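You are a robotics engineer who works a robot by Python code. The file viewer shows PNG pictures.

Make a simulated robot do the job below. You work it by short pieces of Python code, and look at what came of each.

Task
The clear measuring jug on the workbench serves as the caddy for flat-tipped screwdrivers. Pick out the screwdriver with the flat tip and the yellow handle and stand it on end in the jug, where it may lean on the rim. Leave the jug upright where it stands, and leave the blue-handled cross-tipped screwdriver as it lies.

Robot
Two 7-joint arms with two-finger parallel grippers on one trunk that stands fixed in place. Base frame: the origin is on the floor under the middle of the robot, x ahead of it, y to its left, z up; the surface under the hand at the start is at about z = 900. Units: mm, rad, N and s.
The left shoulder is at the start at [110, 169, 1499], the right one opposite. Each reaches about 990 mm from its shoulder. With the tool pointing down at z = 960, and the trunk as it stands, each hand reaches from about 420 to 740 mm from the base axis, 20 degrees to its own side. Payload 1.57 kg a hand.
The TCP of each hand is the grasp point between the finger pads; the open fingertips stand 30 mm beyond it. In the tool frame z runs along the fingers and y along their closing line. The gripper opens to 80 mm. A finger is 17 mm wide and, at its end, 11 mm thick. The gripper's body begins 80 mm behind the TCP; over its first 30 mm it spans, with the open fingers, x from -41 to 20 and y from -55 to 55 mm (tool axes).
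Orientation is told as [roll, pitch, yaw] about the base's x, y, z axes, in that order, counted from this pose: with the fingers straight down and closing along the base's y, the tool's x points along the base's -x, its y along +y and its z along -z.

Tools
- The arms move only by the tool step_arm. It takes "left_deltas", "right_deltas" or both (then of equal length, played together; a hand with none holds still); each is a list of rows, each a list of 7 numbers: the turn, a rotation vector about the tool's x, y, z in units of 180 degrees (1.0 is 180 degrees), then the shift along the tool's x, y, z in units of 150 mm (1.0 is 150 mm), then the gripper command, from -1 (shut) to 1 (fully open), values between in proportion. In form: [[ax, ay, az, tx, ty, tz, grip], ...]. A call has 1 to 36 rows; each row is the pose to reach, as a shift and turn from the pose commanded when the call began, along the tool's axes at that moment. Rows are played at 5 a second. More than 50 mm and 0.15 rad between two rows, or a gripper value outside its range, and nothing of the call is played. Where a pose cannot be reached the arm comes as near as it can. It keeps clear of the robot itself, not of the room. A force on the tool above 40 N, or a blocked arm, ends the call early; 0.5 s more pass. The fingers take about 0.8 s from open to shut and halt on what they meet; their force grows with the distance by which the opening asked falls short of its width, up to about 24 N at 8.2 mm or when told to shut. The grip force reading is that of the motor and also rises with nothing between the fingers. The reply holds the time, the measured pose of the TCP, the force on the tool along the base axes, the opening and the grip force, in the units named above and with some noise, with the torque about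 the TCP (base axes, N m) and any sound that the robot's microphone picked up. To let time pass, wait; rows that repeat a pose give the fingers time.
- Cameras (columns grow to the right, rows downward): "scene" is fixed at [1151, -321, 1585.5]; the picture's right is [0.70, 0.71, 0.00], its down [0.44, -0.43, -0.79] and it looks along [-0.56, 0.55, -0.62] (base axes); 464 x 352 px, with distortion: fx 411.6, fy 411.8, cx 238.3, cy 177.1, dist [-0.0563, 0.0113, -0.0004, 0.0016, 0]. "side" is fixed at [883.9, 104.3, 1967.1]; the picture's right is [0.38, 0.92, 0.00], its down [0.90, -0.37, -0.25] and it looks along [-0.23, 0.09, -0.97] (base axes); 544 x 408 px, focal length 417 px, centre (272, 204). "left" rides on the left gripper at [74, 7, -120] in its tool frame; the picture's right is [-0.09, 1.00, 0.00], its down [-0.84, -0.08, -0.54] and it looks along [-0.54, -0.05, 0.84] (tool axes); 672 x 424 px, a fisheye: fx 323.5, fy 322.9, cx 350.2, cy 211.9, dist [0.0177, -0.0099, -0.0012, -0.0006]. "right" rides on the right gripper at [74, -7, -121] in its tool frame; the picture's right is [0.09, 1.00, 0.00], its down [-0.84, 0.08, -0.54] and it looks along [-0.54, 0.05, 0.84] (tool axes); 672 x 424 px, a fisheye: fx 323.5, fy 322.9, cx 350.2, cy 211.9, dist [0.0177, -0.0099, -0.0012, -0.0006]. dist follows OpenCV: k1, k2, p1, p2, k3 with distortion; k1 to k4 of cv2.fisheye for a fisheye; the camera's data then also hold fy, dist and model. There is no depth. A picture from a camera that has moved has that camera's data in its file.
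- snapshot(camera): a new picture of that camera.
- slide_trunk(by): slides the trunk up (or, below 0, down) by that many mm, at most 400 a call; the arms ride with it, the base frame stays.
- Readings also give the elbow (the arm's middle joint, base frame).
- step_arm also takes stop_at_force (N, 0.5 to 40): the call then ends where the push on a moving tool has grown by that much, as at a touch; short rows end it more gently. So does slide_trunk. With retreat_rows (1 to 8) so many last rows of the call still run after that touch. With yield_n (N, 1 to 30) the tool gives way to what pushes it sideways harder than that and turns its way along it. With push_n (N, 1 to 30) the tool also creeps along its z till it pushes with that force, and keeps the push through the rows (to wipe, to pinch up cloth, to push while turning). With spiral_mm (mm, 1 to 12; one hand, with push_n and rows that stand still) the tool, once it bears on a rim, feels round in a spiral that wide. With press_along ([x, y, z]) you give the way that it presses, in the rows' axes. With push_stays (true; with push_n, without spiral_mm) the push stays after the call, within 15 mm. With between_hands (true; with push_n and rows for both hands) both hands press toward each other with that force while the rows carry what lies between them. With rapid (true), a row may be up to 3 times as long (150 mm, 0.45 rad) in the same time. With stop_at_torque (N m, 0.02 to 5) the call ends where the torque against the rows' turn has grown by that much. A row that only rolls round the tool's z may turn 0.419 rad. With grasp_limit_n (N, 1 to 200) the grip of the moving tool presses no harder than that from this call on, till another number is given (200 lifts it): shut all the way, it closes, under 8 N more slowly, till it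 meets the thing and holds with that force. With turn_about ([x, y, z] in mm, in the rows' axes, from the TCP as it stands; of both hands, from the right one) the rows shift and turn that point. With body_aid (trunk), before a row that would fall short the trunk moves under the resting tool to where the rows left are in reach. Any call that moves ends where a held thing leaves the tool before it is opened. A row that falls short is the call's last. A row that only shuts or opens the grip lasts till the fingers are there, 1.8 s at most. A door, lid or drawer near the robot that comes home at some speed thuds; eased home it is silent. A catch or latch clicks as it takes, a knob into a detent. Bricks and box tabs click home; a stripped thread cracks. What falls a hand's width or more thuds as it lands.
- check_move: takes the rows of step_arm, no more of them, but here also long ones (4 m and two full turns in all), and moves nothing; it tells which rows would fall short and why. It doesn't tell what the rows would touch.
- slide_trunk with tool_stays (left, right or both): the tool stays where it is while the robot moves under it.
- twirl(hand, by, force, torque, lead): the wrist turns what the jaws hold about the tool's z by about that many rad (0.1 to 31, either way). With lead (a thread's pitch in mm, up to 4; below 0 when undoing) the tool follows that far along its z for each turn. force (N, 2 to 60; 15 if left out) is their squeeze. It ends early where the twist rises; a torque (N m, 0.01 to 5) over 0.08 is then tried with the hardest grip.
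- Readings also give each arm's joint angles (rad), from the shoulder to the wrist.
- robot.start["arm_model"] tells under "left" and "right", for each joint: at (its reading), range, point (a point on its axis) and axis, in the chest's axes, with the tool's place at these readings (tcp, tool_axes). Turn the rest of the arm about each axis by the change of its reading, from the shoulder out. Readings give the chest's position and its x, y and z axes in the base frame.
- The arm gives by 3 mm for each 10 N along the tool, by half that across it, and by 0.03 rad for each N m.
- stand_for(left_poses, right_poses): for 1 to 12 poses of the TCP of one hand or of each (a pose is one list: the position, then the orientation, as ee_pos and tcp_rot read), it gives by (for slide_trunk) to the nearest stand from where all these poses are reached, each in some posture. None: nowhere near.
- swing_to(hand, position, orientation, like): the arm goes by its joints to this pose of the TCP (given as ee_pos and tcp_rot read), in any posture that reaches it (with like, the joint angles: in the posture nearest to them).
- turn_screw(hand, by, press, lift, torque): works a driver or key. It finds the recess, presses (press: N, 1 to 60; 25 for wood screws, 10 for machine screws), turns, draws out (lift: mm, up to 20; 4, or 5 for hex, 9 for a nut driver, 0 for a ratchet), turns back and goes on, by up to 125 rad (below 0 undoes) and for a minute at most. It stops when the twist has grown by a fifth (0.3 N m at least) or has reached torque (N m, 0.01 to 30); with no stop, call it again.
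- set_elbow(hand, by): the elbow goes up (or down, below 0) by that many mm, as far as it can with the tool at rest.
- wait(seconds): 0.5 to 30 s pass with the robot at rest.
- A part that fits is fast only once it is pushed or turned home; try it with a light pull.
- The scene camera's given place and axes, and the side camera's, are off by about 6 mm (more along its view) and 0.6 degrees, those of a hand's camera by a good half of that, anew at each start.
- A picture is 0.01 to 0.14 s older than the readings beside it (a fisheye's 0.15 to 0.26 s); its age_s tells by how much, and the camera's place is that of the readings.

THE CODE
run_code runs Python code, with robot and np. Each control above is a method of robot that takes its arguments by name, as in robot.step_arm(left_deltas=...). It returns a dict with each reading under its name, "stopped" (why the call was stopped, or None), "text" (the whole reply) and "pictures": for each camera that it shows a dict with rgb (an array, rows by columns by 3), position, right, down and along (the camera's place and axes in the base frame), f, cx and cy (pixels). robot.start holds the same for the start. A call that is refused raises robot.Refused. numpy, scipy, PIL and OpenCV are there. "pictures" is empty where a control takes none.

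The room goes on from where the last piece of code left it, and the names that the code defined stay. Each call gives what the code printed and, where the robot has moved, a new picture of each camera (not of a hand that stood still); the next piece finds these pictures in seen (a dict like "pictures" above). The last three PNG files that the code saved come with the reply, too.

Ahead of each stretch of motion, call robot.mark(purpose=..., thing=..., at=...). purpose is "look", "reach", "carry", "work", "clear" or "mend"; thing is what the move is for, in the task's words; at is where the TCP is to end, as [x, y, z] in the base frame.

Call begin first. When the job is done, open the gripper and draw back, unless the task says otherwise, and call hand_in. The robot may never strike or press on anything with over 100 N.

Request:
begin()

```text
The code runs in /workdir/runs/start0.
time: 0.0
left_ee_pos: [561.0, 439.9, 1234.8]
left_tcp_rot: [0.0, 0.003, 0.0]
left_contact_force: [0.0, -1.1, -0.7]
left_torque: [0.01, -0.02, -0.01]
left_gripper_width: 79.8
left_finger_force: 0.0
left_joint angles: [1.508, 0.648, -0.592, 0.098, 0.394, -0.691, -0.154]
left_elbow: [368.7, 413.7, 1452.8]
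right_ee_pos: [708.6, -93.5, 1234.2]
right_tcp_rot: [-0.001, 0.002, -0.003]
right_contact_force: [0.2, -1.2, -0.6]
right_torque: [0.01, -0.02, 0.0]
right_gripper_width: 79.9
right_finger_force: 0.0
right_joint angles: [0.176, 0.656, -0.197, -0.007, 0.157, -0.637, 0.244]
right_elbow: [512.5, -140.4, 1476.4]
trunk travel left (down, up): [-813.0, 77.0]
chest position: [4.3, 1.6, 1414.0]
chest axes: [[1.0, -0.0002, -0.0032], [0.0002, 1.0, -0.001], [0.0032, 0.001, 1.0]]
at 0 s; pictures: scene, right, left, side
```

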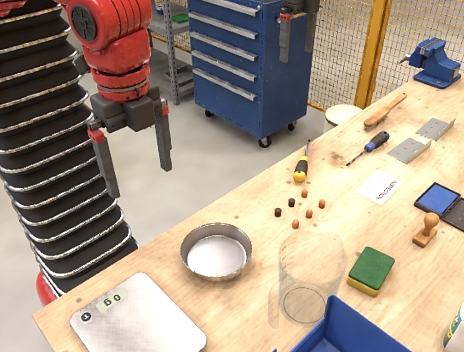

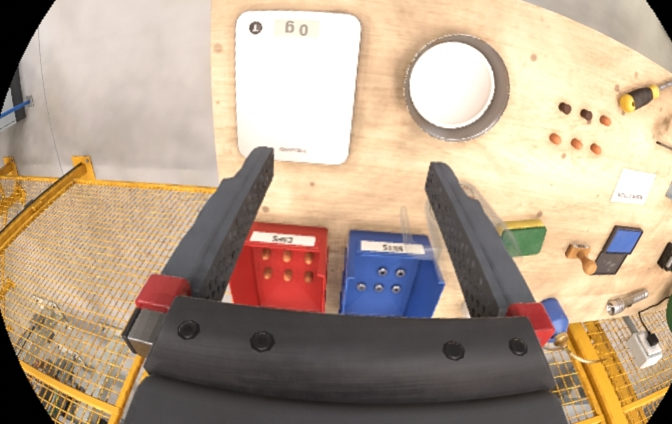

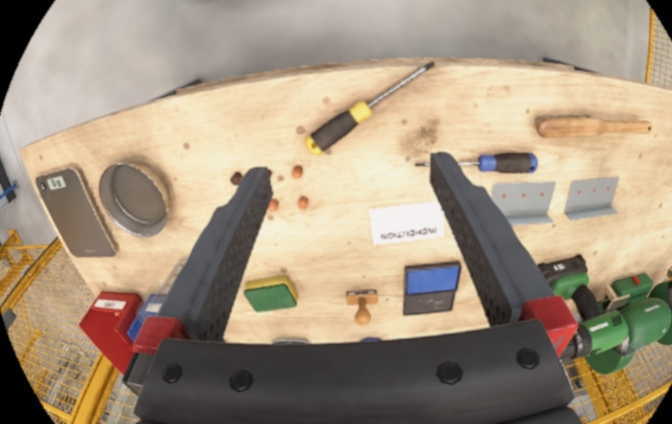

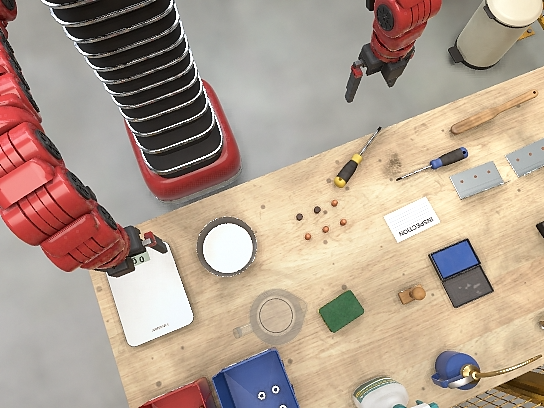

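```python
import cv2, json
from PIL import Image
S=robot.start
print(S.keys())
for k,p in S['pictures'].items():
    print(k,{a:(b if a!='rgb' else b.shape) for a,b in p.items()})
print(S['arm_model'])
def up(p,box,s,name):
    im=Image.fromarray(p['rgb']).crop(box)
    im=im.resize((im.width*s,im.height*s),Image.BICUBIC); im.save(name)
P=S['pictures']
up(P['scene'],(240,120,420,352),5,'a.png')
up(P['side'],(220,110,480,360),4,'b.png')
up(P['left'],(280,40,560,200),4,'c.png')
```

```text
dict_keys(['stopped', 'text', 'time', 'left_ee_pos', 'left_tcp_rot', 'left_contact_force', 'left_torque', 'left_gripper_width', 'left_finger_force', 'left_joint angles', 'left_elbow', 'right_ee_pos', 'right_tcp_rot', 'right_contact_force', 'right_torque', 'right_gripper_width', 'right_finger_force', 'right_joint angles', 'right_elbow', 'trunk travel left (down, up)', 'chest position', 'chest axes', 'pictures', 'arm_model'])
scene {'position': array([1151. , -321. , 1585.5]), 'right': array([0.7   , 0.7142, 0.    ]), 'down': array([ 0.4417, -0.433 , -0.7858]), 'along': array([-0.5612,  0.55  , -0.6185]), 'f': 411.6, 'cx': 238.3, 'cy': 177.1, 'fy': 411.8, 'dist': array([-0.0563,  0.0113, -0.0004,  0.0016,  0.    ]), 'model': 'radial', 'age_s': 0.041, 'rgb': (352, 464, 3)}
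right {'position': array([ 634.5,  -97.9, 1355.1]), 'right': array([-0.0922,  0.9958, -0.0026]), 'down': array([0.8383, 0.079 , 0.5396]), 'along': array([ 0.5375,  0.0476, -0.842 ]), 'f': 323.5, 'cx': 350.2, 'cy': 211.9, 'fy': 322.9, 'dist': array([ 0.0177, -0.0099, -0.0012, -0.0006]), 'model': 'fisheye', 'age_s': 0.23, 'rgb': (424, 672, 3)}
left {'position': array([ 488.1,  447.7, 1353.3]), 'right': array([ 0.0932,  0.9956, -0.0018]), 'down': array([ 0.8373, -0.0774,  0.5412]), 'along': array([ 0.5387, -0.052 , -0.8409]), 'f': 323.5, 'cx': 350.2, 'cy': 211.9, 'fy': 322.9, 'dist': array([ 0.0177, -0.0099, -0.0012, -0.0006]), 'model': 'fisheye', 'age_s': 0.192, 'rgb': (424, 672, 3)}
side {'position': array([ 883.9,  104.3, 1967.1]), 'right': array([0.3802, 0.9249, 0.    ]), 'down': array([ 0.8956, -0.3682, -0.2497]), 'along': array([-0.2309,  0.0949, -0.9683]), 'f': 417.3, 'cx': 272.0, 'cy': 204.0, 'age_s': 0.027, 'rgb': (408, 544, 3)}
{'left': {'at': [1.50762, 0.64769, -0.59079, 0.09739, 0.39514, -0.69045, -0.15324], 'range': [[-2.46091, 2.46091], [-0.41888, 0.64577], [-0.62832, 0.62832], [-0.29671, 0.64577], [-2.86234, 2.86234], [-0.68068, 0.68068], [-3.00197, 3.00197]], 'point': [[105.2, 167.8, 86.1], [111.4, 258.0, -60.4], [149.5, 353.9, -21.8], [362.7, 408.3, 41.3], [412.5, 416.0, 69.2], [552.1, 437.6, 40.8], [552.4, 437.6, -19.2]], 'axis': [[-0.0032, -0.001, 1.0], [2.994, -0.1895, 0.0093], [-0.0519, -0.7283, 1.862], [1.3009, -3.5348, -1.3463], [-0.8645, -0.1336, -0.4846], [0.458, -2.9648, 0.0004], [-0.0053, -0.0007, 1.0]], 'slides': [False, False, False, False, False, False, False], 'tcp': [553.2, 437.7, -174.2], 'tool_axes': [[-1.0, 0.0, -0.0053], [0.0, 1.0, 0.0007], [0.0053, 0.0007, -1.0]]}, 'right': {'at': [0.17541, 0.65589, -0.19705, -0.00628, 0.15673, -0.6367,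 0.24435], 'range': [[-2.46091, 2.46091], [-0.41888, 0.64577], [-0.62832, 0.62832], [-0.29671, 0.64577], [-2.86234, 2.86234], [-0.68068, 0.68068], [-3.00197, 3.00197]], 'point': [[105.2, -170.9, 85.7], [195.1, -186.6, -59.4], [300.5, -193.9, -14.9], [509.6, -141.3, 66.0], [562.2, -128.2, 85.4], [699.0, -94.3, 40.9], [699.2, -94.3, -19.1]], 'axis': [[0.0032, 0.001, -1.0], [-0.5237, -2.9539, -0.0047], [0.7674, -0.1331, -1.8421], [0.7476, -3.8846, 0.5922], [0.9138, 0.2272, 0.3367], [0.7227, -2.9116, 0.0032], [0.0044, 0.0, -1.0]], 'slides': [False, False, False, False, False, False, False], 'tcp': [699.9, -94.3, -174.1], 'tool_axes': [[-1.0, 0.0011, -0.0044], [0.0011, 1.0, 0.0], [0.0044, 0.0, -1.0]]}}
at 0 s; pictures: a.png, b.png, c.png
```

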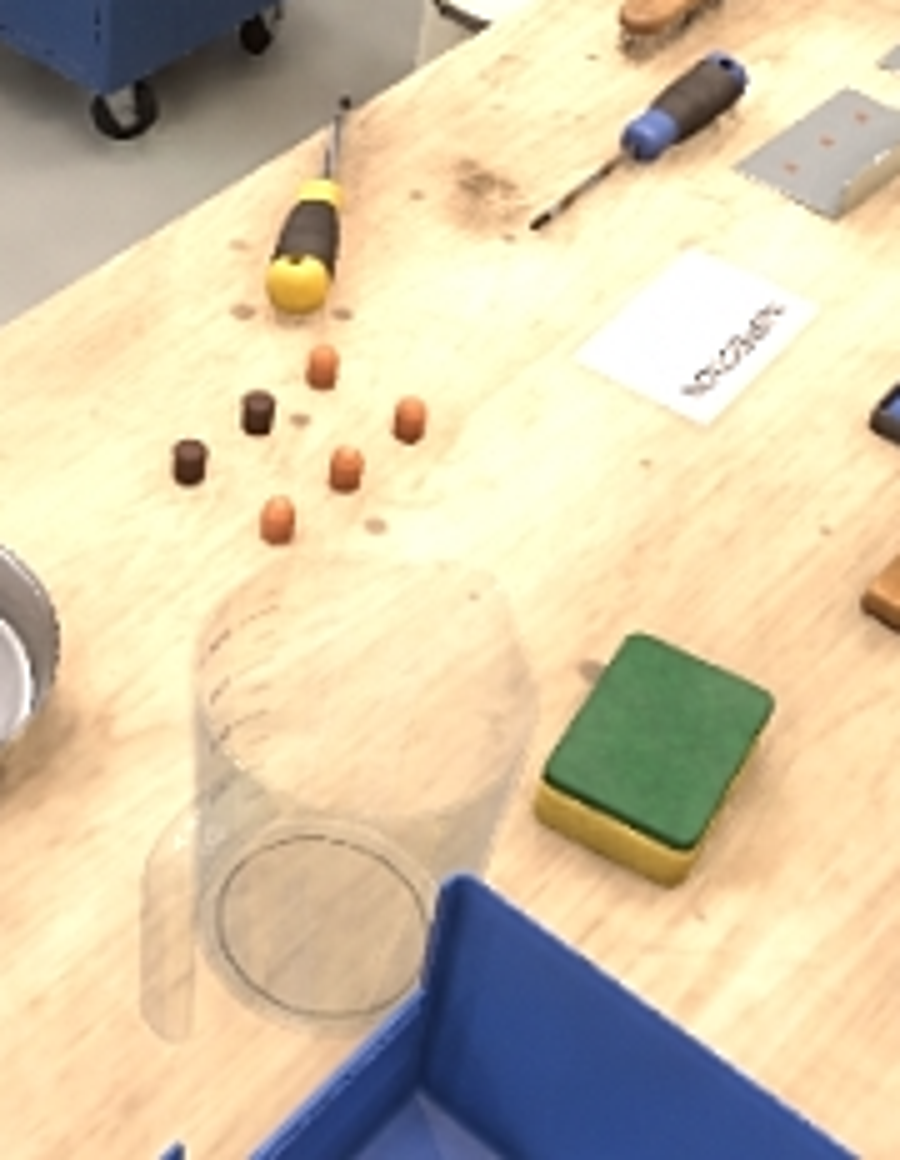

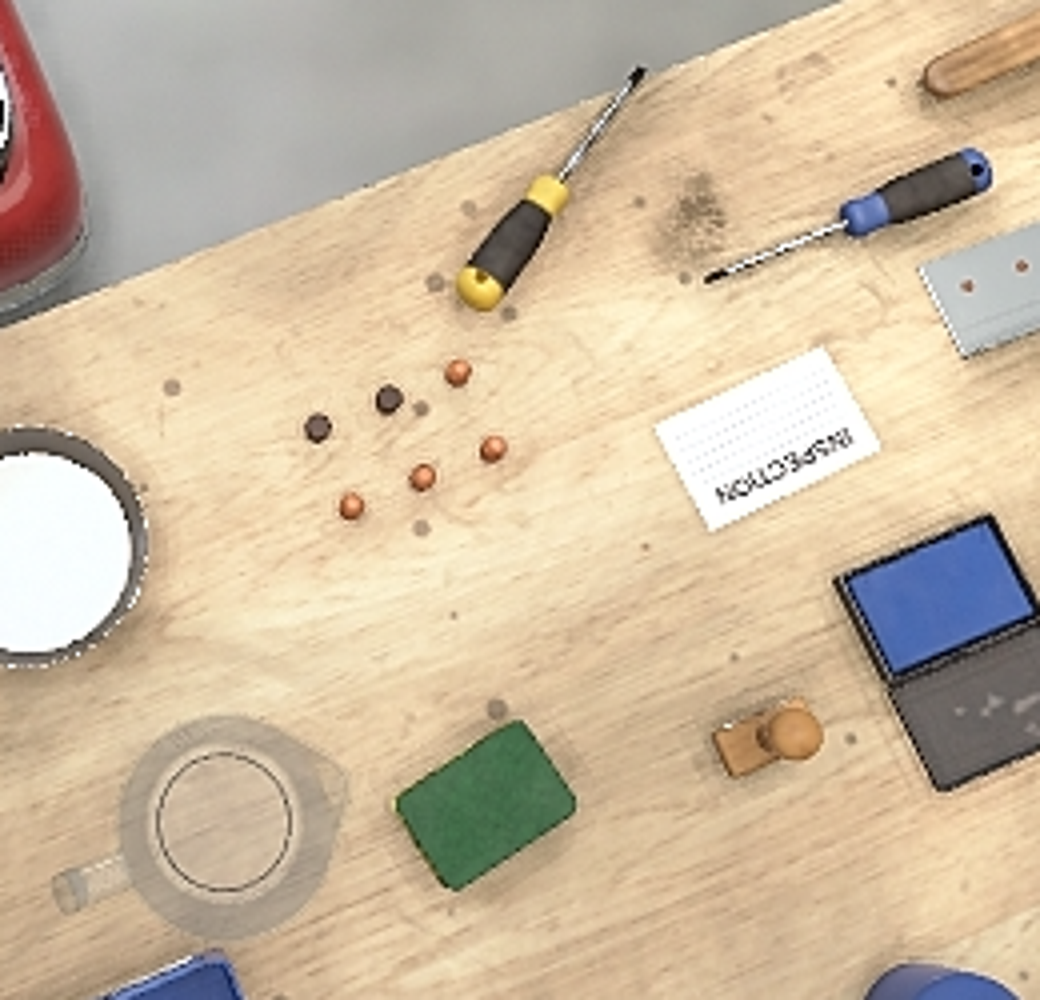

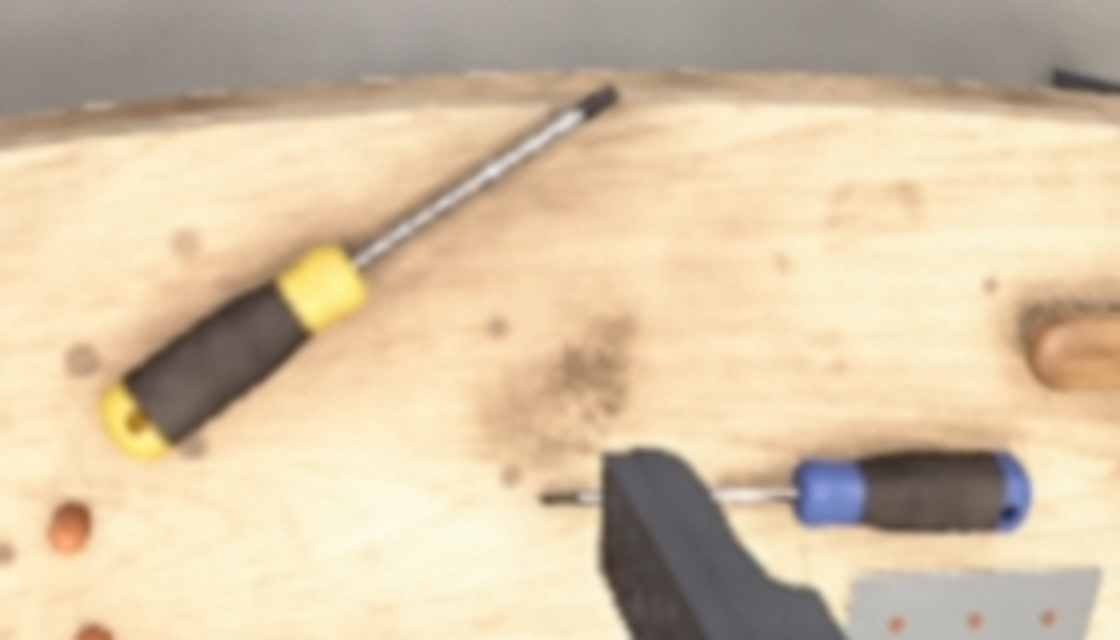

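```python
from scipy.spatial.transform import Rotation as Rot
def K(p): return np.array([[p['f'],0,p['cx']],[0,p.get('fy',p['f']),p['cy']],[0,0,1.]])
def Rc(p): return np.array([p['right'],p['down'],p['along']]).T
def ray(p,uv):
    pt=np.array(uv,float).reshape(1,1,2)
    m=p.get('model')
    if m=='fisheye': n=cv2.fisheye.undistortPoints(pt,K(p),np.array(p['dist']).reshape(4,1)).ravel()
    elif m=='radial': n=cv2.undistortPoints(pt,K(p),np.array(p['dist'])).ravel()
    else: n=np.array([(uv[0]-p['cx'])/p['f'],(uv[1]-p['cy'])/p['f']])
    d=Rc(p)@np.array([n[0],n[1],1.]); return np.array(p['position'],float),d/np.linalg.norm(d)
def proj(p,X):
    X=np.atleast_2d(np.array(X,float)); c=(X-p['position'])@Rc(p)
    m=p.get('model')
    if m=='fisheye': return cv2.fisheye.projectPoints(c.reshape(-1,1,3),np.zeros(3),np.zeros(3),K(p),np.array(p['dist']).reshape(4,1))[0].reshape(-1,2)
    return cv2.projectPoints(c,np.zeros(3),np.zeros(3),K(p),np.array(p['dist']) if m=='radial' else np.zeros(5))[0].reshape(-1,2)
def onz(p,uv,z):
    o,d=ray(p,uv); return o+d*(z-o[2])/d[2]
def tri(obs):
    A=np.zeros((3,3));b=np.zeros(3);rs=[]
    for p,uv in obs:
        o,d=ray(p,uv);M=np.eye(3)-np.outer(d,d);A+=M;b+=M@o;rs.append((o,M))
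    X=np.linalg.solve(A,b); return X,[round(float(np.linalg.norm(M@(X-o))),1) for o,M in rs]
np.set_printoptions(precision=1,suppress=True)
sc=lambda u,v:(240+u/5-.5,120+v/5-.5)
sd=lambda u,v:(220+u/4-.5,110+v/4-.5)
lf=lambda u,v:(280+u/4-.5,40+v/4-.5)
pts={'ytip':[sc(346,98),sd(643,68),lf(617,93)],
'yneck':[sc(326,185),sd(560,181),lf(354,266)],
'ybutt':[sc(296,298),sd(472,305),lf(115,440)],
'btip':[sc(532,226),sd(705,281),lf(541,498)],
'cap':[sc(322,364),sd(457,373),lf(70,527)],
'spot':[sc(343,315),sd(509,314),lf(190,446)],
'spot2':[sc(243,312),sd(435,283),lf(82,360)],
'spot3':[sc(416,194),sd(640,202),lf(497,327)],
}
for k,v in pts.items():
    X,e=tri([(P['scene'],v[0]),(P['side'],v[1]),(P['left'],v[2])])
    print(k,X,e,'| z=900/915:',onz(P['scene'],v[0],900),onz(P['side'],v[1],900),onz(P['left'],v[2],900))
print('jug bottom ring',tri([(P['scene'],sc(322,925)),(P['side'],sd(224,821))]))
print('jug spout',tri([(P['scene'],sc(492,570)),(P['side'],sd(348,780))]))
up(P['scene'],(255,215,365,340),9,'a.png')
up(P['side'],(225,275,325,360),10,'b.png')
up(P['right'],(380,150,560,300),6,'c.png')
```

```text
ytip [545.6 562.6 907.4] [6.2, 6.3, 7.0] | z=900/915: [545.5 573.5 900. ] [538.3 571.  900. ] [544.9 557.4 900. ]
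yneck [601.4 469.2 918.6] [7.5, 6.9, 8.8] | z=900/915: [594.3 492.1 900. ] [591.9 482.  900. ] [602.8 461.5 900. ]
ybutt [656.4 378.1 920. ] [5.7, 6.6, 7.8] | z=900/915: [648.4 398.  900. ] [649.4 389.8 900. ] [661.3 367.2 900. ]
btip [699.  533.2 906.9] [6.0, 6.2, 7.1] | z=900/915: [700.3 543.7 900. ] [693.5 541.3 900. ] [699.7 527.4 900. ]
cap [693.3 353.3 911.4] [6.1, 5.6, 7.3] | z=900/915: [692.4 364.9 900. ] [688.3 361.1 900. ] [695.5 344.  900. ]
spot [668.7 403.  901.8] [6.7, 7.1, 8.2] | z=900/915: [675.1 404.5 900. ] [664.5 410.  900. ] [666.7 395.1 900. ]
spot2 [630.1 367.2 902.2] [6.6, 6.3, 7.4] | z=900/915: [636.2 368.6 900. ] [626.  373.3 900. ] [628.3 359.7 900. ]
spot3 [631.1 518.9 901.9] [6.0, 6.7, 7.6] | z=900/915: [636. 522. 900.] [626.3 525.7 900. ] [629.5 511.7 900. ]
jug bottom ring (array([895.6, 110.3, 881.3]), [1.5, 1.5])
jug spout (array([ 899.9,  179.9, 1036.4]), [1.5, 1.5])
at 0 s; pictures: a.png, b.png, c.png
```

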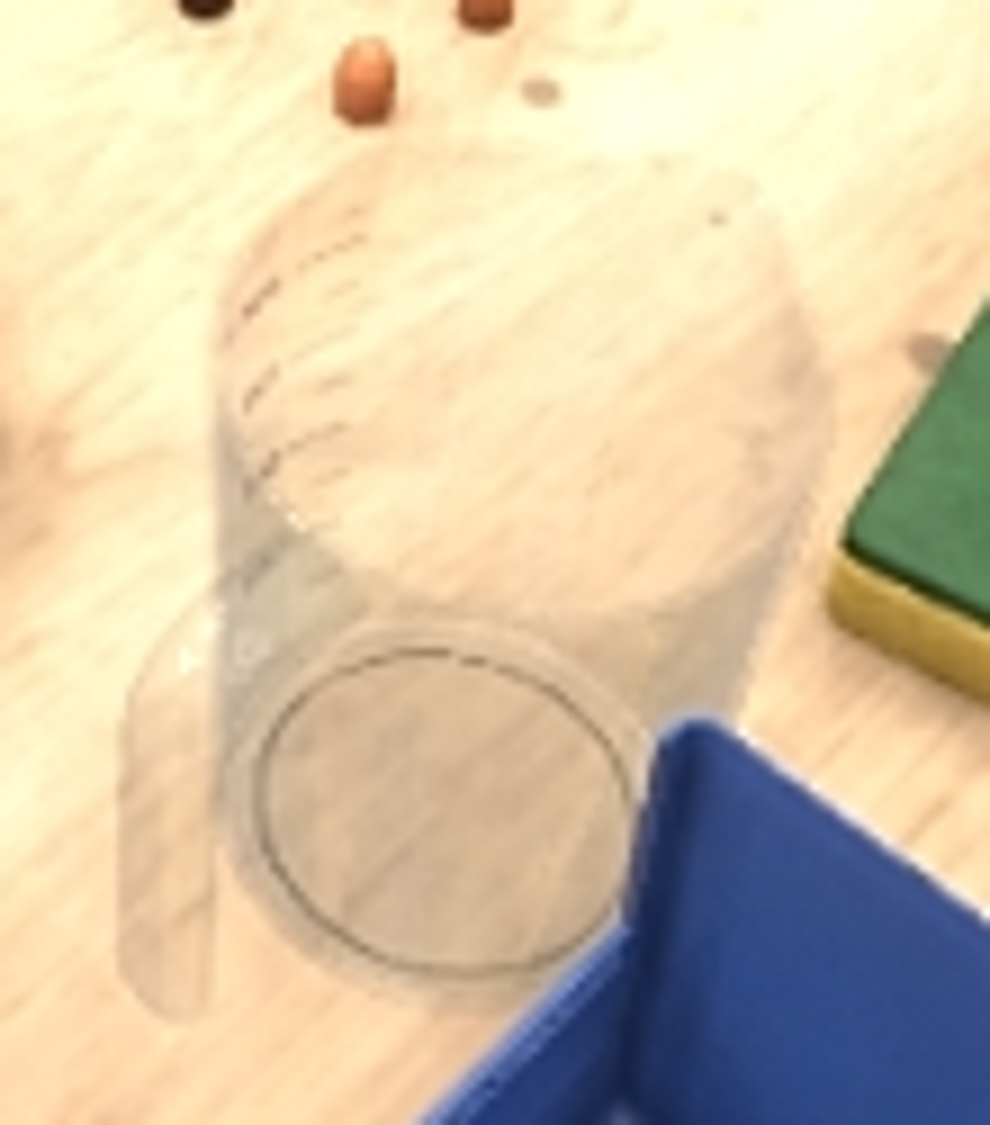

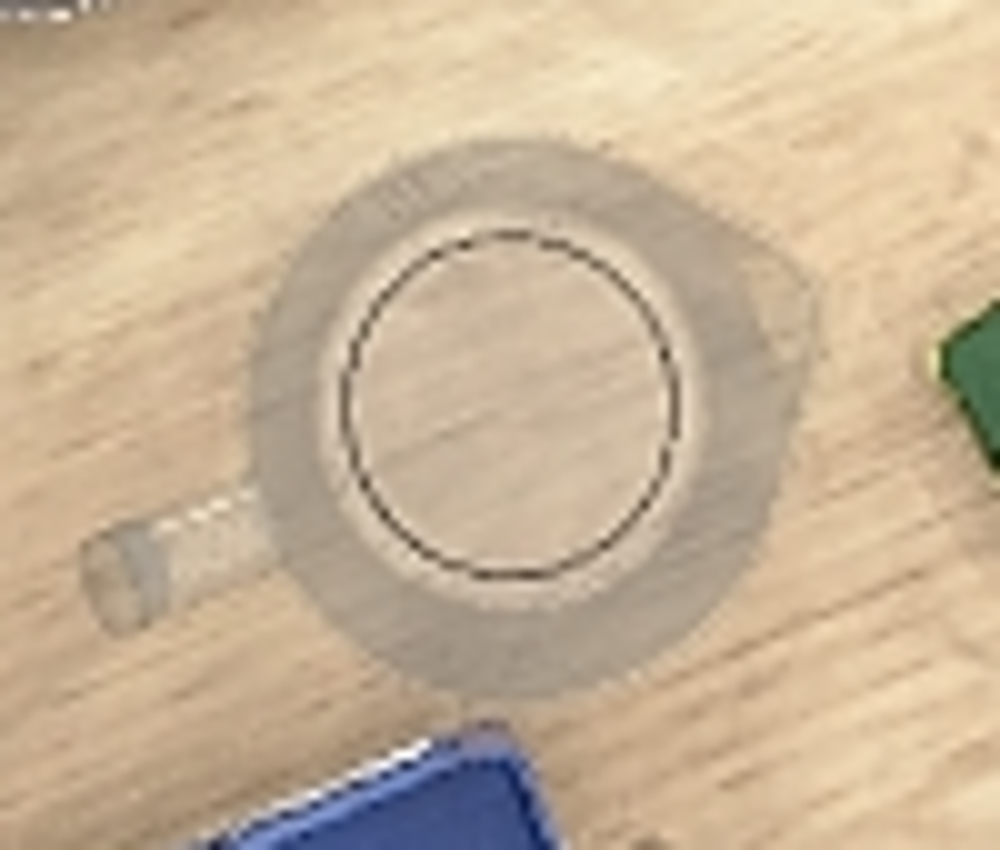

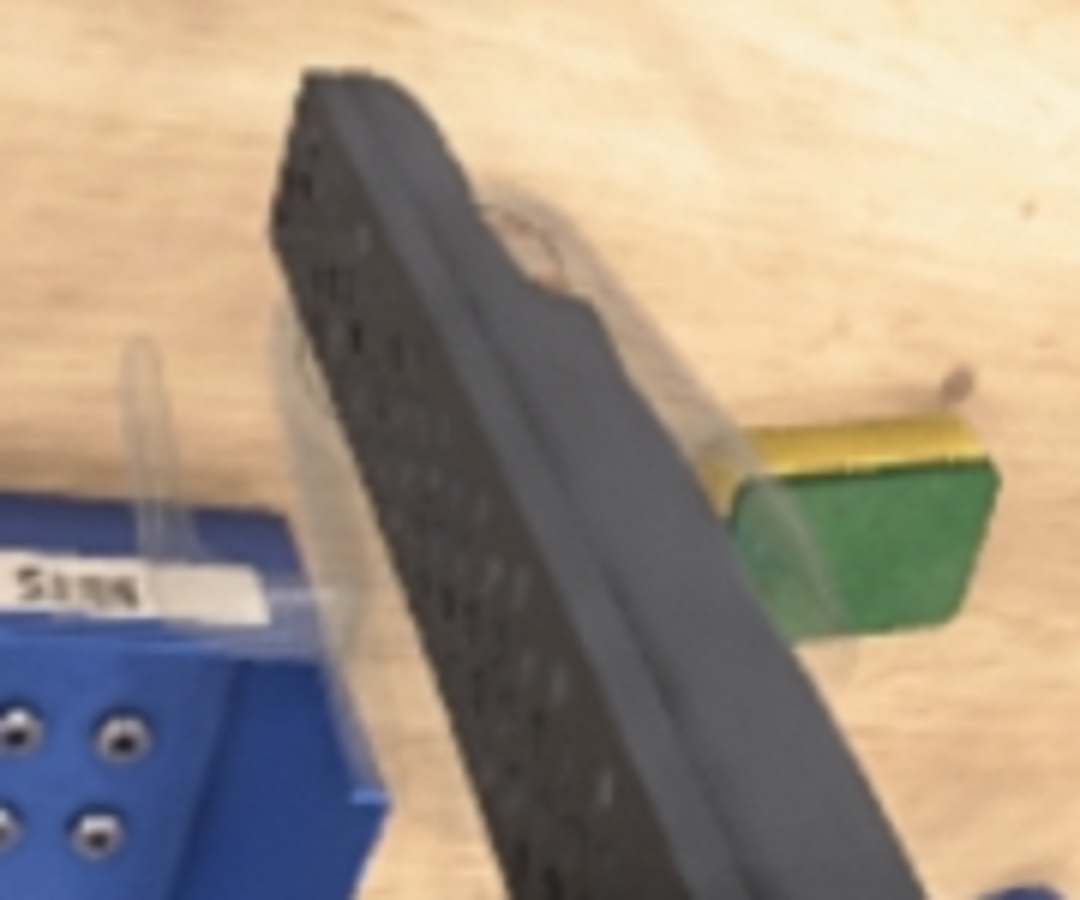

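```python
def ortho(p,x0,x1,y0,y1,z=900,s=1.0):
    xs=np.arange(x0,x1,1/s); ys=np.arange(y0,y1,1/s)
    Xg,Yg=np.meshgrid(xs,ys,indexing='ij')
    X=np.c_[Xg.ravel(),Yg.ravel(),np.full(Xg.size,z)]
    uv=proj(p,X).reshape(len(xs),len(ys),2).astype(np.float32)
    return cv2.remap(p['rgb'],uv[...,0],uv[...,1],cv2.INTER_CUBIC)
O={k:ortho(P[k],520,1100,-250,850) for k in P}
Image.fromarray(np.vstack([O['scene'],O['side']])).save('a.png')
Image.fromarray(np.vstack([O['left'],O['right']])).save('b.png')
```

```text
at 0 s; pictures: a.png, b.png
```

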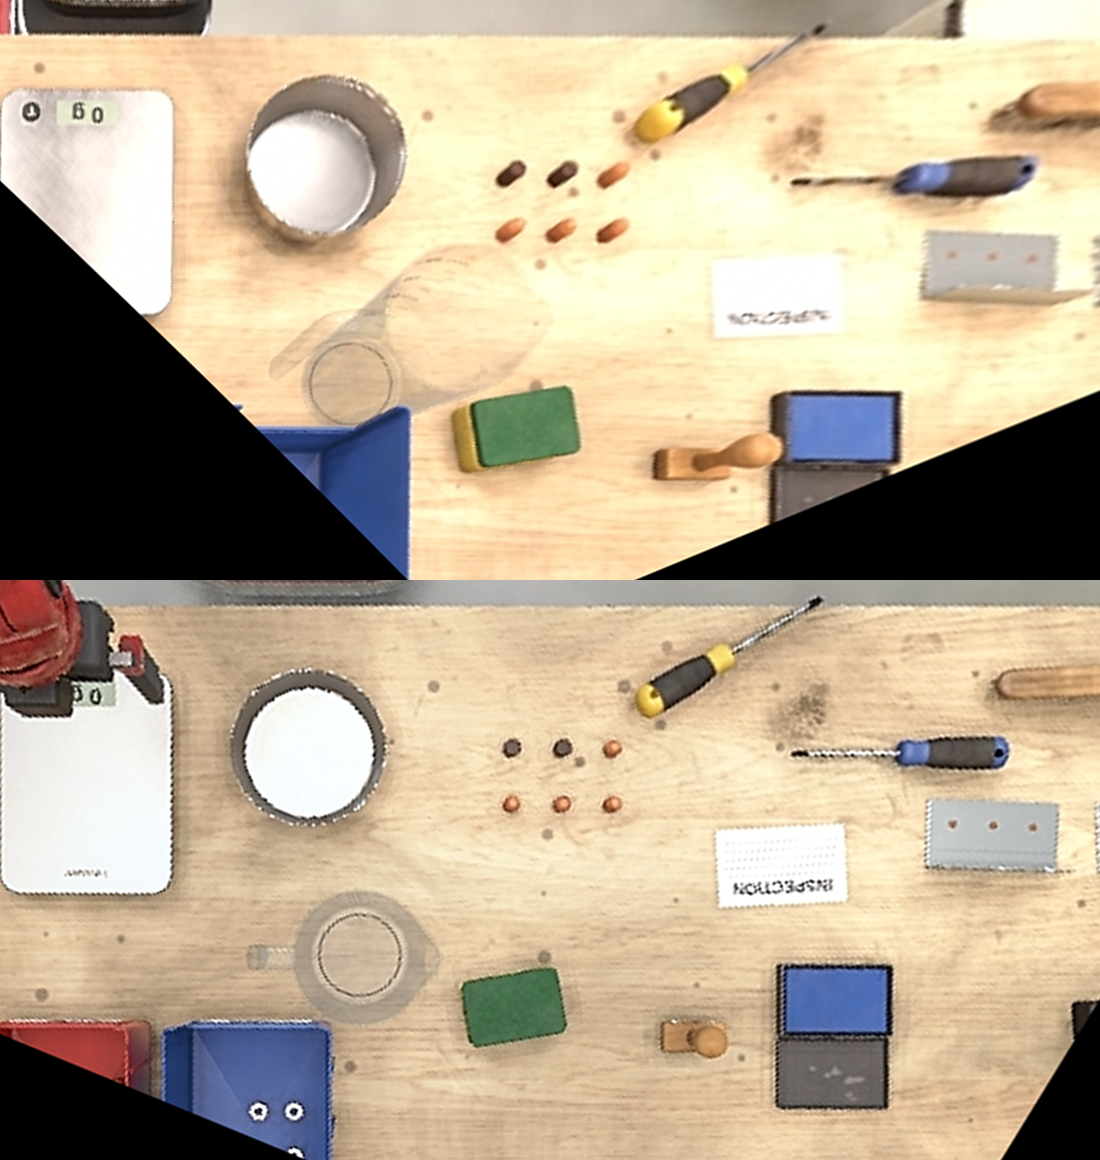

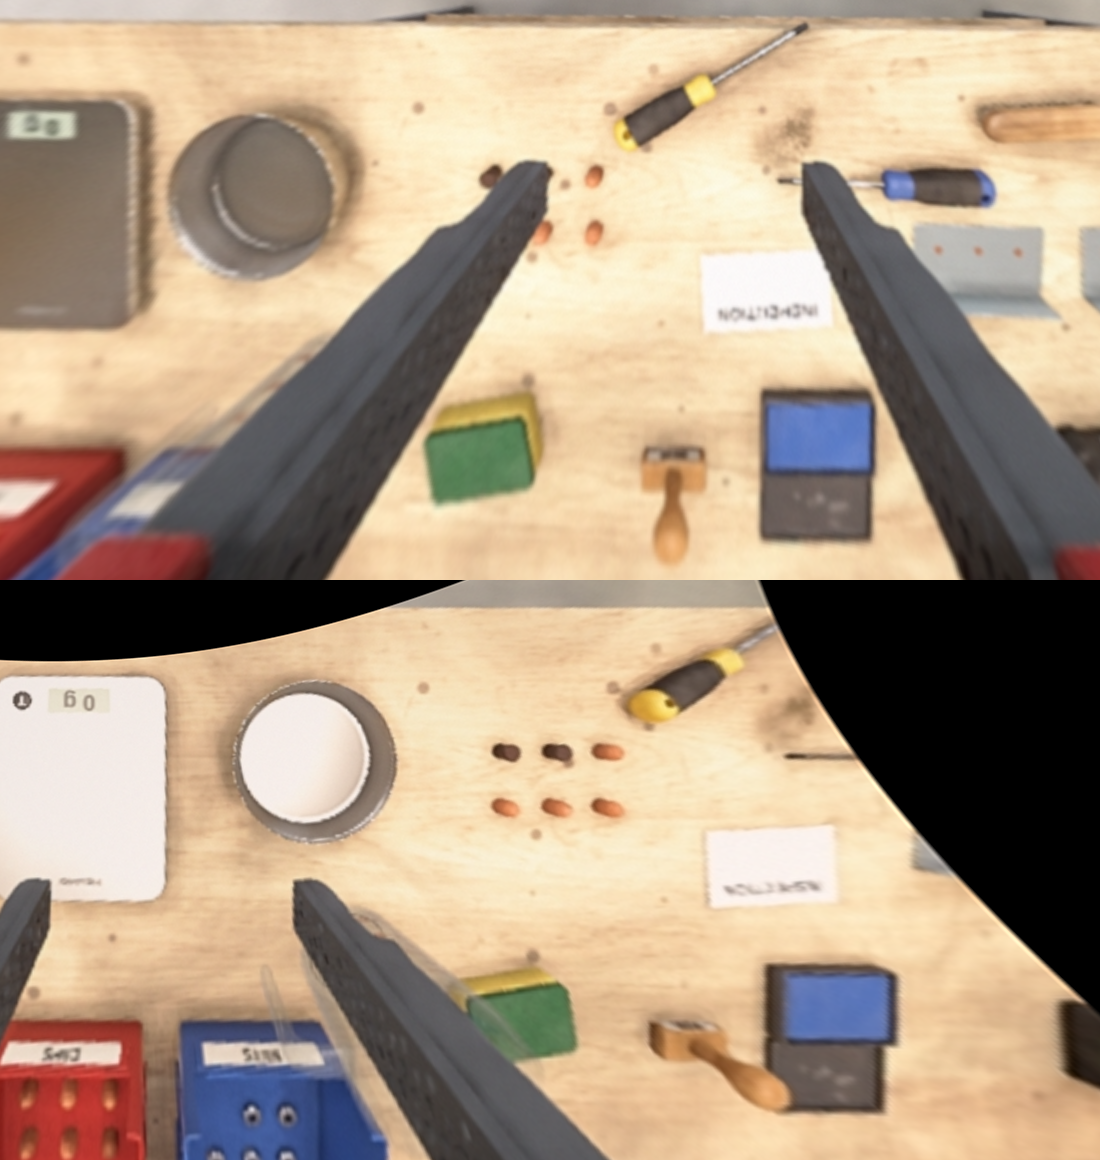

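```python
from scipy.optimize import least_squares
# ortho px (col,row) per camera
L={'s1':dict(scene=(428,116),side=(433,106),left=(418,107),right=(423,108)),
's2':dict(scene=(619,116),side=(624,106),left=(610,108),right=(613,108)),
's3':dict(scene=(663,77),side=(667,67),left=(654,69),right=(657,68)),
's4':dict(scene=(573,192),side=(579,182),left=(565,184)),
's5':dict(scene=(540,264),side=(547,254),right=(536,254)),
's6':dict(side=(544,377),left=(528,380),right=(533,376)),
's7':dict(scene=(772,116),side=(776,107),left=(762,109),right=(765,108)),
's8':dict(scene=(670,330),side=(675,320),left=(660,324),right=(664,320)),
's9':dict(scene=(734,490),side=(743,479),left=(726,483),right=(731,480)),
's10':dict(side=(42,414),right=(34,413),left=(16,418)),
's11':dict(side=(121,359),right=(112,358)),
's12':dict(scene=(39,68),left=(24,59)),
's13':dict(scene=(973,106),side=(977,97),left=(961,99)),
's14':dict(scene=(536,323),side=(543,313),left=(527,316),right=(532,313)),
'c1':dict(scene=(712,259),side=(716,250),left=(701,254),right=(706,251)),
'c2':dict(scene=(716,337),side=(720,328),left=(704,332),right=(709,328)),
'c3':dict(scene=(844,332),side=(849,321),left=(832,326),right=(837,322)),
}
def refine(img,c,r=7):
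    g=cv2.GaussianBlur(img.astype(np.float32).mean(2),(0,0),1.0)
    c=np.array(c,float)
    for _ in range(3):
        u,v=int(round(c[0])),int(round(c[1]))
        w=g[v-r:v+r+1,u-r:u+r+1]; w=np.clip(np.median(w)-w-0.3*(np.median(w)-w.min()),0,None)
        yy,xx=np.mgrid[-r:r+1,-r:r+1]; c=np.array([u+(w*xx).sum()/w.sum(),v+(w*yy).sum()/w.sum()])
    return c
obs=[]
for n,d in L.items():
    for k,c in d.items():
        c2=refine(O[k],c) if n[0]=='s' else np.array(c,float)
        if np.linalg.norm(c2-c)>2.5: c2=np.array(c,float)
        obs.append((n,k,proj(P[k],[520+c2[1],-250+c2[0],900])[0]))
names=list(L); cams=['scene','side','left','right']
def adj(p,d):
    q=dict(p); R=Rot.from_rotvec(d[3:]).as_matrix()@Rc(p)
    q['position']=np.array(p['position'])+d[:3]; q['right'],q['down'],q['along']=R.T; return q
def res(x):
    C={k:adj(P[k],x[6*i:6*i+6]) for i,k in enumerate(cams)}
    h=x[24]; pt=x[25:].reshape(-1,2); r=[]
    for n,k,uv in obs: r+=list((proj(C[k],[*pt[names.index(n)],h])[0]-uv)/0.4)
    for i,k in enumerate(cams):
        s=1 if i<2 else .55
        r+=list(x[6*i:6*i+3]/(4.5*s))+list(x[6*i+3:6*i+6]/(np.radians(.45)*s))
    r.append((h-900)/5)
    return np.array(r)
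x0=np.r_[np.zeros(24),900,np.array([[520+list(L[n].values())[0][1],-250+list(L[n].values())[0][0]] for n in names],float).ravel()]
sol=least_squares(res,x0,x_scale='jac',loss='soft_l1'); x=sol.x
print('rms',np.sqrt(np.mean(sol.fun[:2*len(obs)]**2))*.4,'h',x[24], np.sqrt(np.diag(np.linalg.inv(sol.jac.T@sol.jac)))[24:27])
D={k:x[6*i:6*i+6] for i,k in enumerate(cams)}; H=x[24]
LM={n:np.r_[x[25+2*i:27+2*i],H] for i,n in enumerate(names)}
for k in cams: print(k,D[k][:3],np.degrees(D[k][3:]).round(2).tolist())
C={k:adj(P[k],D[k]) for k in cams}
for k,v in pts.items():
    print(k,*tri([(C['scene'],v[0]),(C['side'],v[1]),(C['left'],v[2])]))
print('jug bottom ring',tri([(C['scene'],(255+447/9-.5,215+812/9-.5)),(C['side'],(225+511/10-.5,275+405/10-.5))]))
# jug rim fit
rim_sc=[(218,370),(232,295),(280,215),(350,162),(240,455),(300,530),(400,588),(520,614),(640,604),(740,560),(810,480),(832,400)]
rim_sd=[(250,410),(275,290),(350,195),(450,145),(540,138),(620,160),(290,570),(370,655),(500,700),(620,680),(720,615),(775,530)]
def rimres(a):
    r=[]
    for u,v in rim_sc: r.append(np.linalg.norm(onz(C['scene'],(255+u/9-.5,215+v/9-.5),a[2])[:2]-a[:2])-a[3])
    for u,v in rim_sd: r.append(np.linalg.norm(onz(C['side'],(225+u/10-.5,275+v/10-.5),a[2])[:2]-a[:2])-a[3])
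    return r
s=least_squares(rimres,[890,110,1040,60]);print('rim',s.x,s.fun)
for u,v in [(320,410),(511,210),(708,405),(511,607),(345,405),(678,405)]: print(onz(C['side'],(225+u/10-.5,275+v/10-.5),H+3))
```

```text
rms 0.21760721609781247 h 898.0326722741345 [3.  2.  1.9]
scene [-3.2  0.9  1.1] [-0.28, 0.1, 0.24]
side [ 1.4 -3.6  0.1] [-0.35, -0.02, -0.13]
left [ 0.1  0.5 -1.9] [0.4, 0.06, 0.24]
right [0.3 0.1 2.1] [-0.16, 0.03, -0.14]
ytip [543.4 559.3 904.6] [0.2, 0.7, 0.5]
yneck [599.3 466.2 915.1] [1.5, 0.3, 1.7]
ybutt [654.6 375.1 916.1] [0.6, 1.2, 0.6]
btip [696.8 530.2 904. ] [0.7, 1.3, 0.8]
cap [691.6 350.4 907.5] [0.9, 1.2, 0.7]
spot [666.8 400.1 898. ] [0.5, 0.3, 0.7]
spot2 [628.3 364.1 898.1] [0.4, 0.3, 0.2]
spot3 [628.9 515.9 898.8] [0.3, 0.4, 0.2]
jug bottom ring (array([896.4,  99.1, 894.5]), [0.2, 0.2])
rim [ 896.7   99.6 1040.4   58.6] [ 0.3 -0.8  0.3  2.5  1.6  2.2  1.5  0.2 -1.  -1.6 -1.7 -0.5 -1.9 -1.
 -0.8 -0.7 -0.6 -0.8 -0.8 -0.3  0.1  0.3  1.5  1.9]
[879.6  55.2 901. ]
[853.1 117.3 901. ]
[915.1 144.2 901. ]
[940.5  80.9 901. ]
[880.9  61.4 901. ]
[912.3 137.4 901. ]
at 0 s; pictures: none, as the robot has not moved
```

```python
R0=np.diag([-1.,1,-1])
def Rof(rpy): return Rot.from_euler('xyz',rpy).as_matrix()@R0
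def rpyof(R): return Rot.from_matrix(R@R0).as_euler('xyz')
def rv(ax,deg): return Rot.from_rotvec(np.array(ax,float)/np.linalg.norm(ax)*np.radians(deg)).as_matrix()
def row(p0,Ra,p,R,g):
    return [*(Rot.from_matrix(Ra.T@R).as_rotvec()/np.pi),*(Ra.T@(np.array(p)-p0)/150),g]
tip=np.array([543.4,559.3,904.6]); butt=np.array([654.6,375.1,916.1])
u=(tip-butt); u[2]=0; u/=np.linalg.norm(u)
JUG=np.array([896.5,99.5])
def graspR(alpha):
    z=np.array([0,0,-1.]); x=u; y=np.cross(z,x); R=np.c_[x,y,z]
    return R@rv([0,1,0],alpha)   # z leans toward the tip
def placeR(head,beta):
    h=np.array([np.cos(np.radians(head)),np.sin(np.radians(head)),0])
    z=np.array([0,0,-1.]); x=-h; R=np.c_[x,np.cross(z,x),z]
    return R@rv([0,1,0],-beta)
print(graspR(20).round(2).tolist(),placeR(0,70).round(2).tolist())
p0=np.array(S['left_ee_pos']);Ra=Rof(S['left_tcp_rot'])
for alpha in (0,15,30):
    Rg=graspR(alpha); g=butt+u*38; g[2]=914; pg=g-Rg[:,2]*17
    print('alpha',alpha,'grasp',pg,robot.stand_for(left_poses=[[*pg,*rpyof(Rg)]])['text'])
    for head in (0,-20,-40):
        for th in (20,-20):
            Rp=placeR(head,90-alpha-th); h=np.array([np.cos(np.radians(head)),np.sin(np.radians(head)),0])
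            t=np.r_[JUG,902]-h*10*np.sign(th)
            gp=t+177*(h*np.sin(np.radians(th))+np.array([0,0,np.cos(np.radians(th))]))-Rp[:,2]*17
            r=robot.stand_for(left_poses=[[*pg,*rpyof(Rg)],[*gp,*rpyof(Rp)],[*(gp+[0,0,170]),*rpyof(Rp)]])
            print('  ',head,th,gp,r['text'])
Image.fromarray(np.vstack([ortho(C['left'],530,690,350,580,913,3),ortho(C['side'],530,690,350,580,913,3)])).save('a.png')
```

```text
[[-0.49, 0.86, -0.18], [0.8, 0.52, 0.29], [0.34, 0.0, -0.94]] [[-0.34, 0.0, 0.94], [0.0, 1.0, 0.0], [-0.94, 0.0, -0.34]]
alpha 0 grasp [635.  407.6 931. ] by: -200.0
   0 20 [ 931.1   99.5 1074.1] by: -200.0
   0 -20 [ 830.    99.5 1062.5] by: -200.0
   -20 20 [ 929.    87.7 1074.1] by: -200.0
   -20 -20 [ 834.   122.2 1062.5] by: -200.0
   -40 20 [ 923.    77.3 1074.1] by: None
   -40 -20 [ 845.5  142.3 1062.5] by: -300.0
alpha 15 grasp [637.2 403.9 930.4] by: -200.0
   0 20 [ 933.1   99.5 1078.1] by: None
   0 -20 [ 829.    99.5 1066.8] by: -200.0
   -20 20 [ 930.9   87.  1078.1] by: None
   -20 -20 [ 833.1  122.6 1066.8] by: -200.0
   -40 20 [ 924.5   76.  1078.1] by: None
   -40 -20 [ 844.8  142.9 1066.8] by: -300.0
alpha 30 grasp [639.4 400.4 928.7] by: -300.0
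   0 20 [ 936.1   99.5 1081.3] by: None
   0 -20 [ 829.2   99.5 1071.3] by: -300.0
   -20 20 [ 933.7   86.  1081.3] by: None
   -20 -20 [ 833.3  122.5 1071.3] by: -300.0
   -40 20 [ 926.8   74.  1081.3] by: None
   -40 -20 [ 845.   142.7 1071.3] by: -300.0
at 0 s; pictures: scene, side, a.png
```

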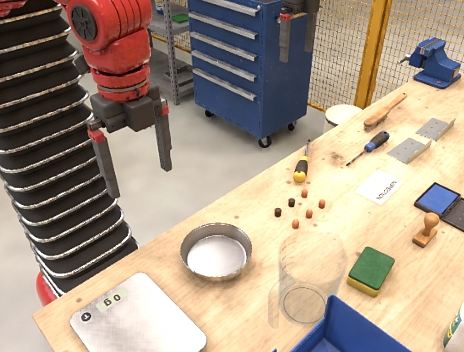

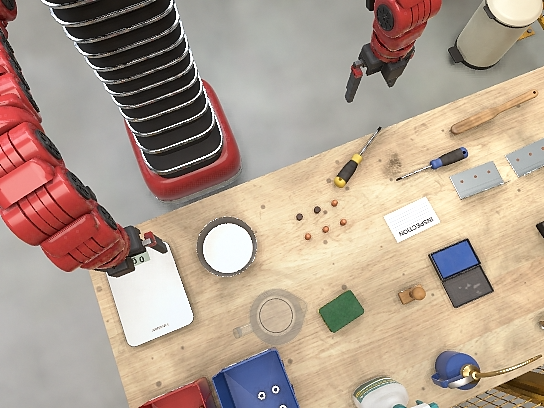

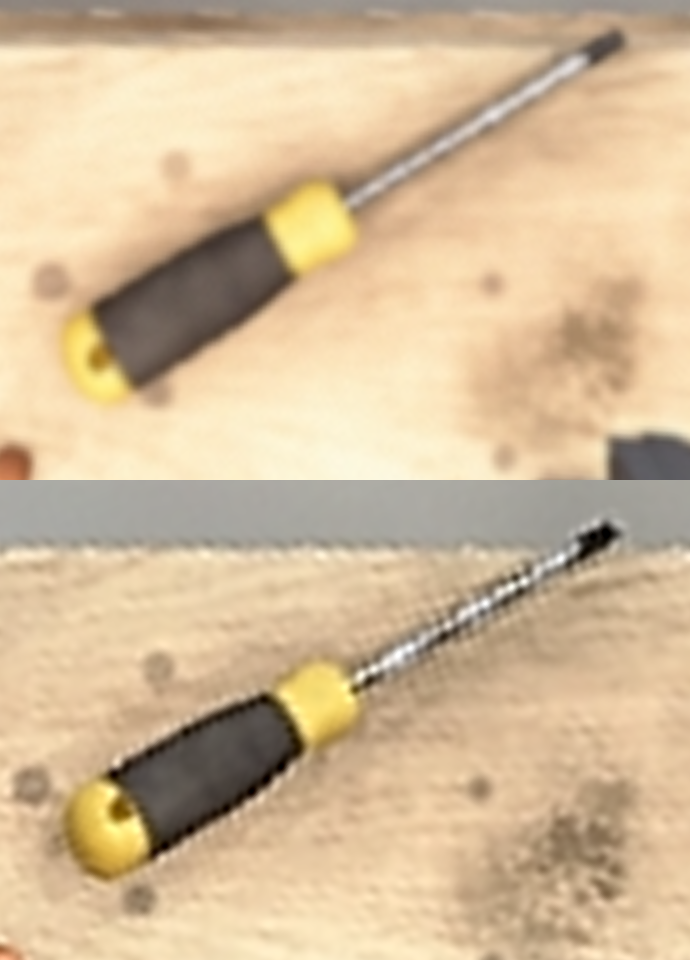

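```python
AM=S['arm_model']['left']; q0=np.array(AM['at']); rg=np.array(AM['range'])
CH=np.array(S['chest position']); CA=np.array(S['chest axes']).T
def fk(q,dz=0):
    R=np.eye(3);t=np.zeros(3);pts_=[]
    for i in range(7):
        a=np.array(AM['axis'][i]);pt=np.array(AM['point'][i])
        pts_.append(R@pt+t)
        Ri=Rot.from_rotvec(a*(q[i]-q0[i])).as_matrix()
        t=t+R@(pt-Ri@pt);R=R@Ri
    w=lambda v:CA@v+CH+[0,0,dz]
    return w(R@np.array(AM['tcp'])+t),CA@R@np.array(AM['tool_axes']).T,[w(v) for v in pts_]
print(fk(q0)[0])
mag=np.linalg.norm(AM['axis'],axis=1)
def ik(p,R,q,dz):
    def f(x):
        a,B,_=fk(x,dz); return np.r_[a-p,Rot.from_matrix(B.T@R).as_rotvec()*300,(x-q)*mag*2]
    s=least_squares(f,np.clip(q,rg[:,0]+1e-4,rg[:,1]-1e-4),bounds=(rg[:,0],rg[:,1]));return s.x,np.linalg.norm(s.fun[:6])
def slerp(Ra,Rb,t): return Ra@Rot.from_rotvec(Rot.from_matrix(Ra.T@Rb).as_rotvec()*t).as_matrix()
def test(keys,dz):
    q=q0.copy();pa=p0+[0,0,dz];Rk=Ra;out=[]
    for p,R in keys:
        em=0
        for t in np.linspace(0,1,7)[1:]:
            q,e=ik(pa+(p-pa)*t,slerp(Rk,R,t),q,dz);em=max(em,e)
        pa,Rk=p,R; out.append((round(em,1),q.round(2).tolist(),fk(q,dz)[2][3].round().tolist()))
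    return out
for dz in (-130,-200):
  for alpha,head,th in ((0,0,20),(0,-15,20),(10,-10,-20),(0,-10,0)):
    Rg=graspR(alpha); g=butt+u*38; g[2]=914; pg=g-Rg[:,2]*17
    Rp=placeR(head,90-alpha-th); h=np.array([np.cos(np.radians(head)),np.sin(np.radians(head)),0])
    t=np.r_[JUG,902]-h*10*np.sign(th)
    gp=t+177*(h*np.sin(np.radians(th))+np.array([0,0,np.cos(np.radians(th))]))-Rp[:,2]*17
    print(dz,alpha,head,th)
    for o in test([(pg,Rg),(pg+[0,0,120],Rg),(gp+[0,0,170],Rp),(gp,Rp)],dz): print('   ',o)
```

```text
[ 557.   439.  1237.6]
-130 0 0 20
    (np.float64(0.0), [1.05, 0.46, -0.43, 0.08, -0.15, -0.58, -1.25], [458.0, 367.0, 1208.0])
    (np.float64(0.0), [1.09, 0.56, -0.44, 0.09, 0.08, -0.67, -1.21], [447.0, 373.0, 1281.0])
    (np.float64(13.0), [0.05, 0.55, -0.09, 0.15, -0.14, -0.34, 0.13], [528.0, 115.0, 1280.0])
    (np.float64(11.0), [0.03, 0.44, -0.09, 0.15, -0.22, -0.24, 0.17], [528.0, 110.0, 1175.0])
-130 0 -15 20
    (np.float64(0.0), [1.05, 0.46, -0.43, 0.08, -0.15, -0.58, -1.25], [458.0, 367.0, 1208.0])
    (np.float64(0.0), [1.09, 0.56, -0.44, 0.09, 0.08, -0.67, -1.21], [447.0, 373.0, 1281.0])
    (np.float64(15.8), [0.13, 0.55, -0.06, 0.15, 0.3, -0.34, -0.24], [531.0, 166.0, 1279.0])
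    (np.float64(14.3), [0.15, 0.44, -0.07, 0.15, 0.36, -0.25, -0.4], [532.0, 171.0, 1172.0])
-130 10 -10 -20
    (np.float64(0.0), [0.92, 0.46, -0.4, 0.07, -0.3, -0.6, -1.2], [480.0, 332.0, 1208.0])
    (np.float64(0.0), [0.97, 0.56, -0.42, 0.08, -0.09, -0.68, -1.2], [469.0, 338.0, 1284.0])
    (np.float64(12.5), [0.97, 0.41, -0.6, 0.08, 1.0, -0.01, -1.32], [468.0, 262.0, 1190.0])
    (np.float64(0.1), [0.5, 0.21, -0.25, 0.29, 1.05, -0.16, -1.36], [437.0, 188.0, 997.0])
-130 0 -10 0
    (np.float64(0.0), [1.05, 0.46, -0.43, 0.08, -0.15, -0.58, -1.25], [458.0, 367.0, 1208.0])
    (np.float64(0.0), [1.09, 0.56, -0.44, 0.09, 0.08, -0.67, -1.21], [447.0, 373.0, 1281.0])
    (np.float64(0.1), [0.73, 0.46, -0.59, 0.18, -0.45, -0.22, 0.19], [482.0, 178.0, 1221.0])
    (np.float64(0.0), [0.62, 0.34, -0.49, 0.14, -0.52, -0.07, 0.07], [487.0, 168.0, 1134.0])
-200 0 0 20
    (np.float64(0.0), [1.1, 0.51, -0.46, 0.09, -0.02, -0.63, -1.22], [450.0, 372.0, 1180.0])
    (np.float64(0.0), [0.97, 0.63, -0.33, 0.06, 0.21, -0.68, -1.27], [449.0, 362.0, 1273.0])
    (np.float64(27.8), [0.05, 0.59, -0.09, 0.15, -0.11, -0.37, 0.12], [519.0, 118.0, 1248.0])
    (np.float64(20.9), [0.04, 0.49, -0.09, 0.15, -0.19, -0.28, 0.16], [532.0, 111.0, 1149.0])
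-200 0 -15 20
    (np.float64(0.0), [1.1, 0.51, -0.46, 0.09, -0.02, -0.63, -1.22], [450.0, 372.0, 1180.0])
    (np.float64(0.0), [0.97, 0.63, -0.33, 0.06, 0.21, -0.68, -1.27], [449.0, 362.0, 1273.0])
    (np.float64(30.5), [0.13, 0.59, -0.06, 0.15, 0.29, -0.37, -0.2], [522.0, 165.0, 1248.0])
    (np.float64(23.7), [0.14, 0.48, -0.06, 0.15, 0.33, -0.29, -0.33], [536.0, 169.0, 1147.0])
-200 10 -10 -20
    (np.float64(0.0), [0.97, 0.52, -0.43, 0.07, -0.18, -0.64, -1.19], [472.0, 337.0, 1183.0])
    (np.float64(0.0), [0.79, 0.63, -0.28, 0.04, -0.0, -0.68, -1.29], [472.0, 321.0, 1279.0])
    (np.float64(24.6), [0.9, 0.65, -0.56, -0.01, 0.9, 0.03, -0.58], [462.0, 235.0, 1258.0])
    (np.float64(0.0), [0.84, 0.44, -0.56, 0.0, 0.17, 0.1, -0.42], [483.0, 230.0, 1132.0])
-200 0 -10 0
    (np.float64(0.0), [1.1, 0.51, -0.46, 0.09, -0.02, -0.63, -1.22], [450.0, 372.0, 1180.0])
    (np.float64(0.0), [0.97, 0.63, -0.33, 0.06, 0.21, -0.68, -1.27], [449.0, 362.0, 1273.0])
    (np.float64(0.0), [0.71, 0.55, -0.54, 0.17, -0.3, -0.25, 0.31], [487.0, 186.0, 1206.0])
    (np.float64(0.0), [0.7, 0.38, -0.58, 0.15, -0.62, -0.13, 0.17], [480.0, 169.0, 1101.0])
at 0 s; pictures: none, as the robot has not moved
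```

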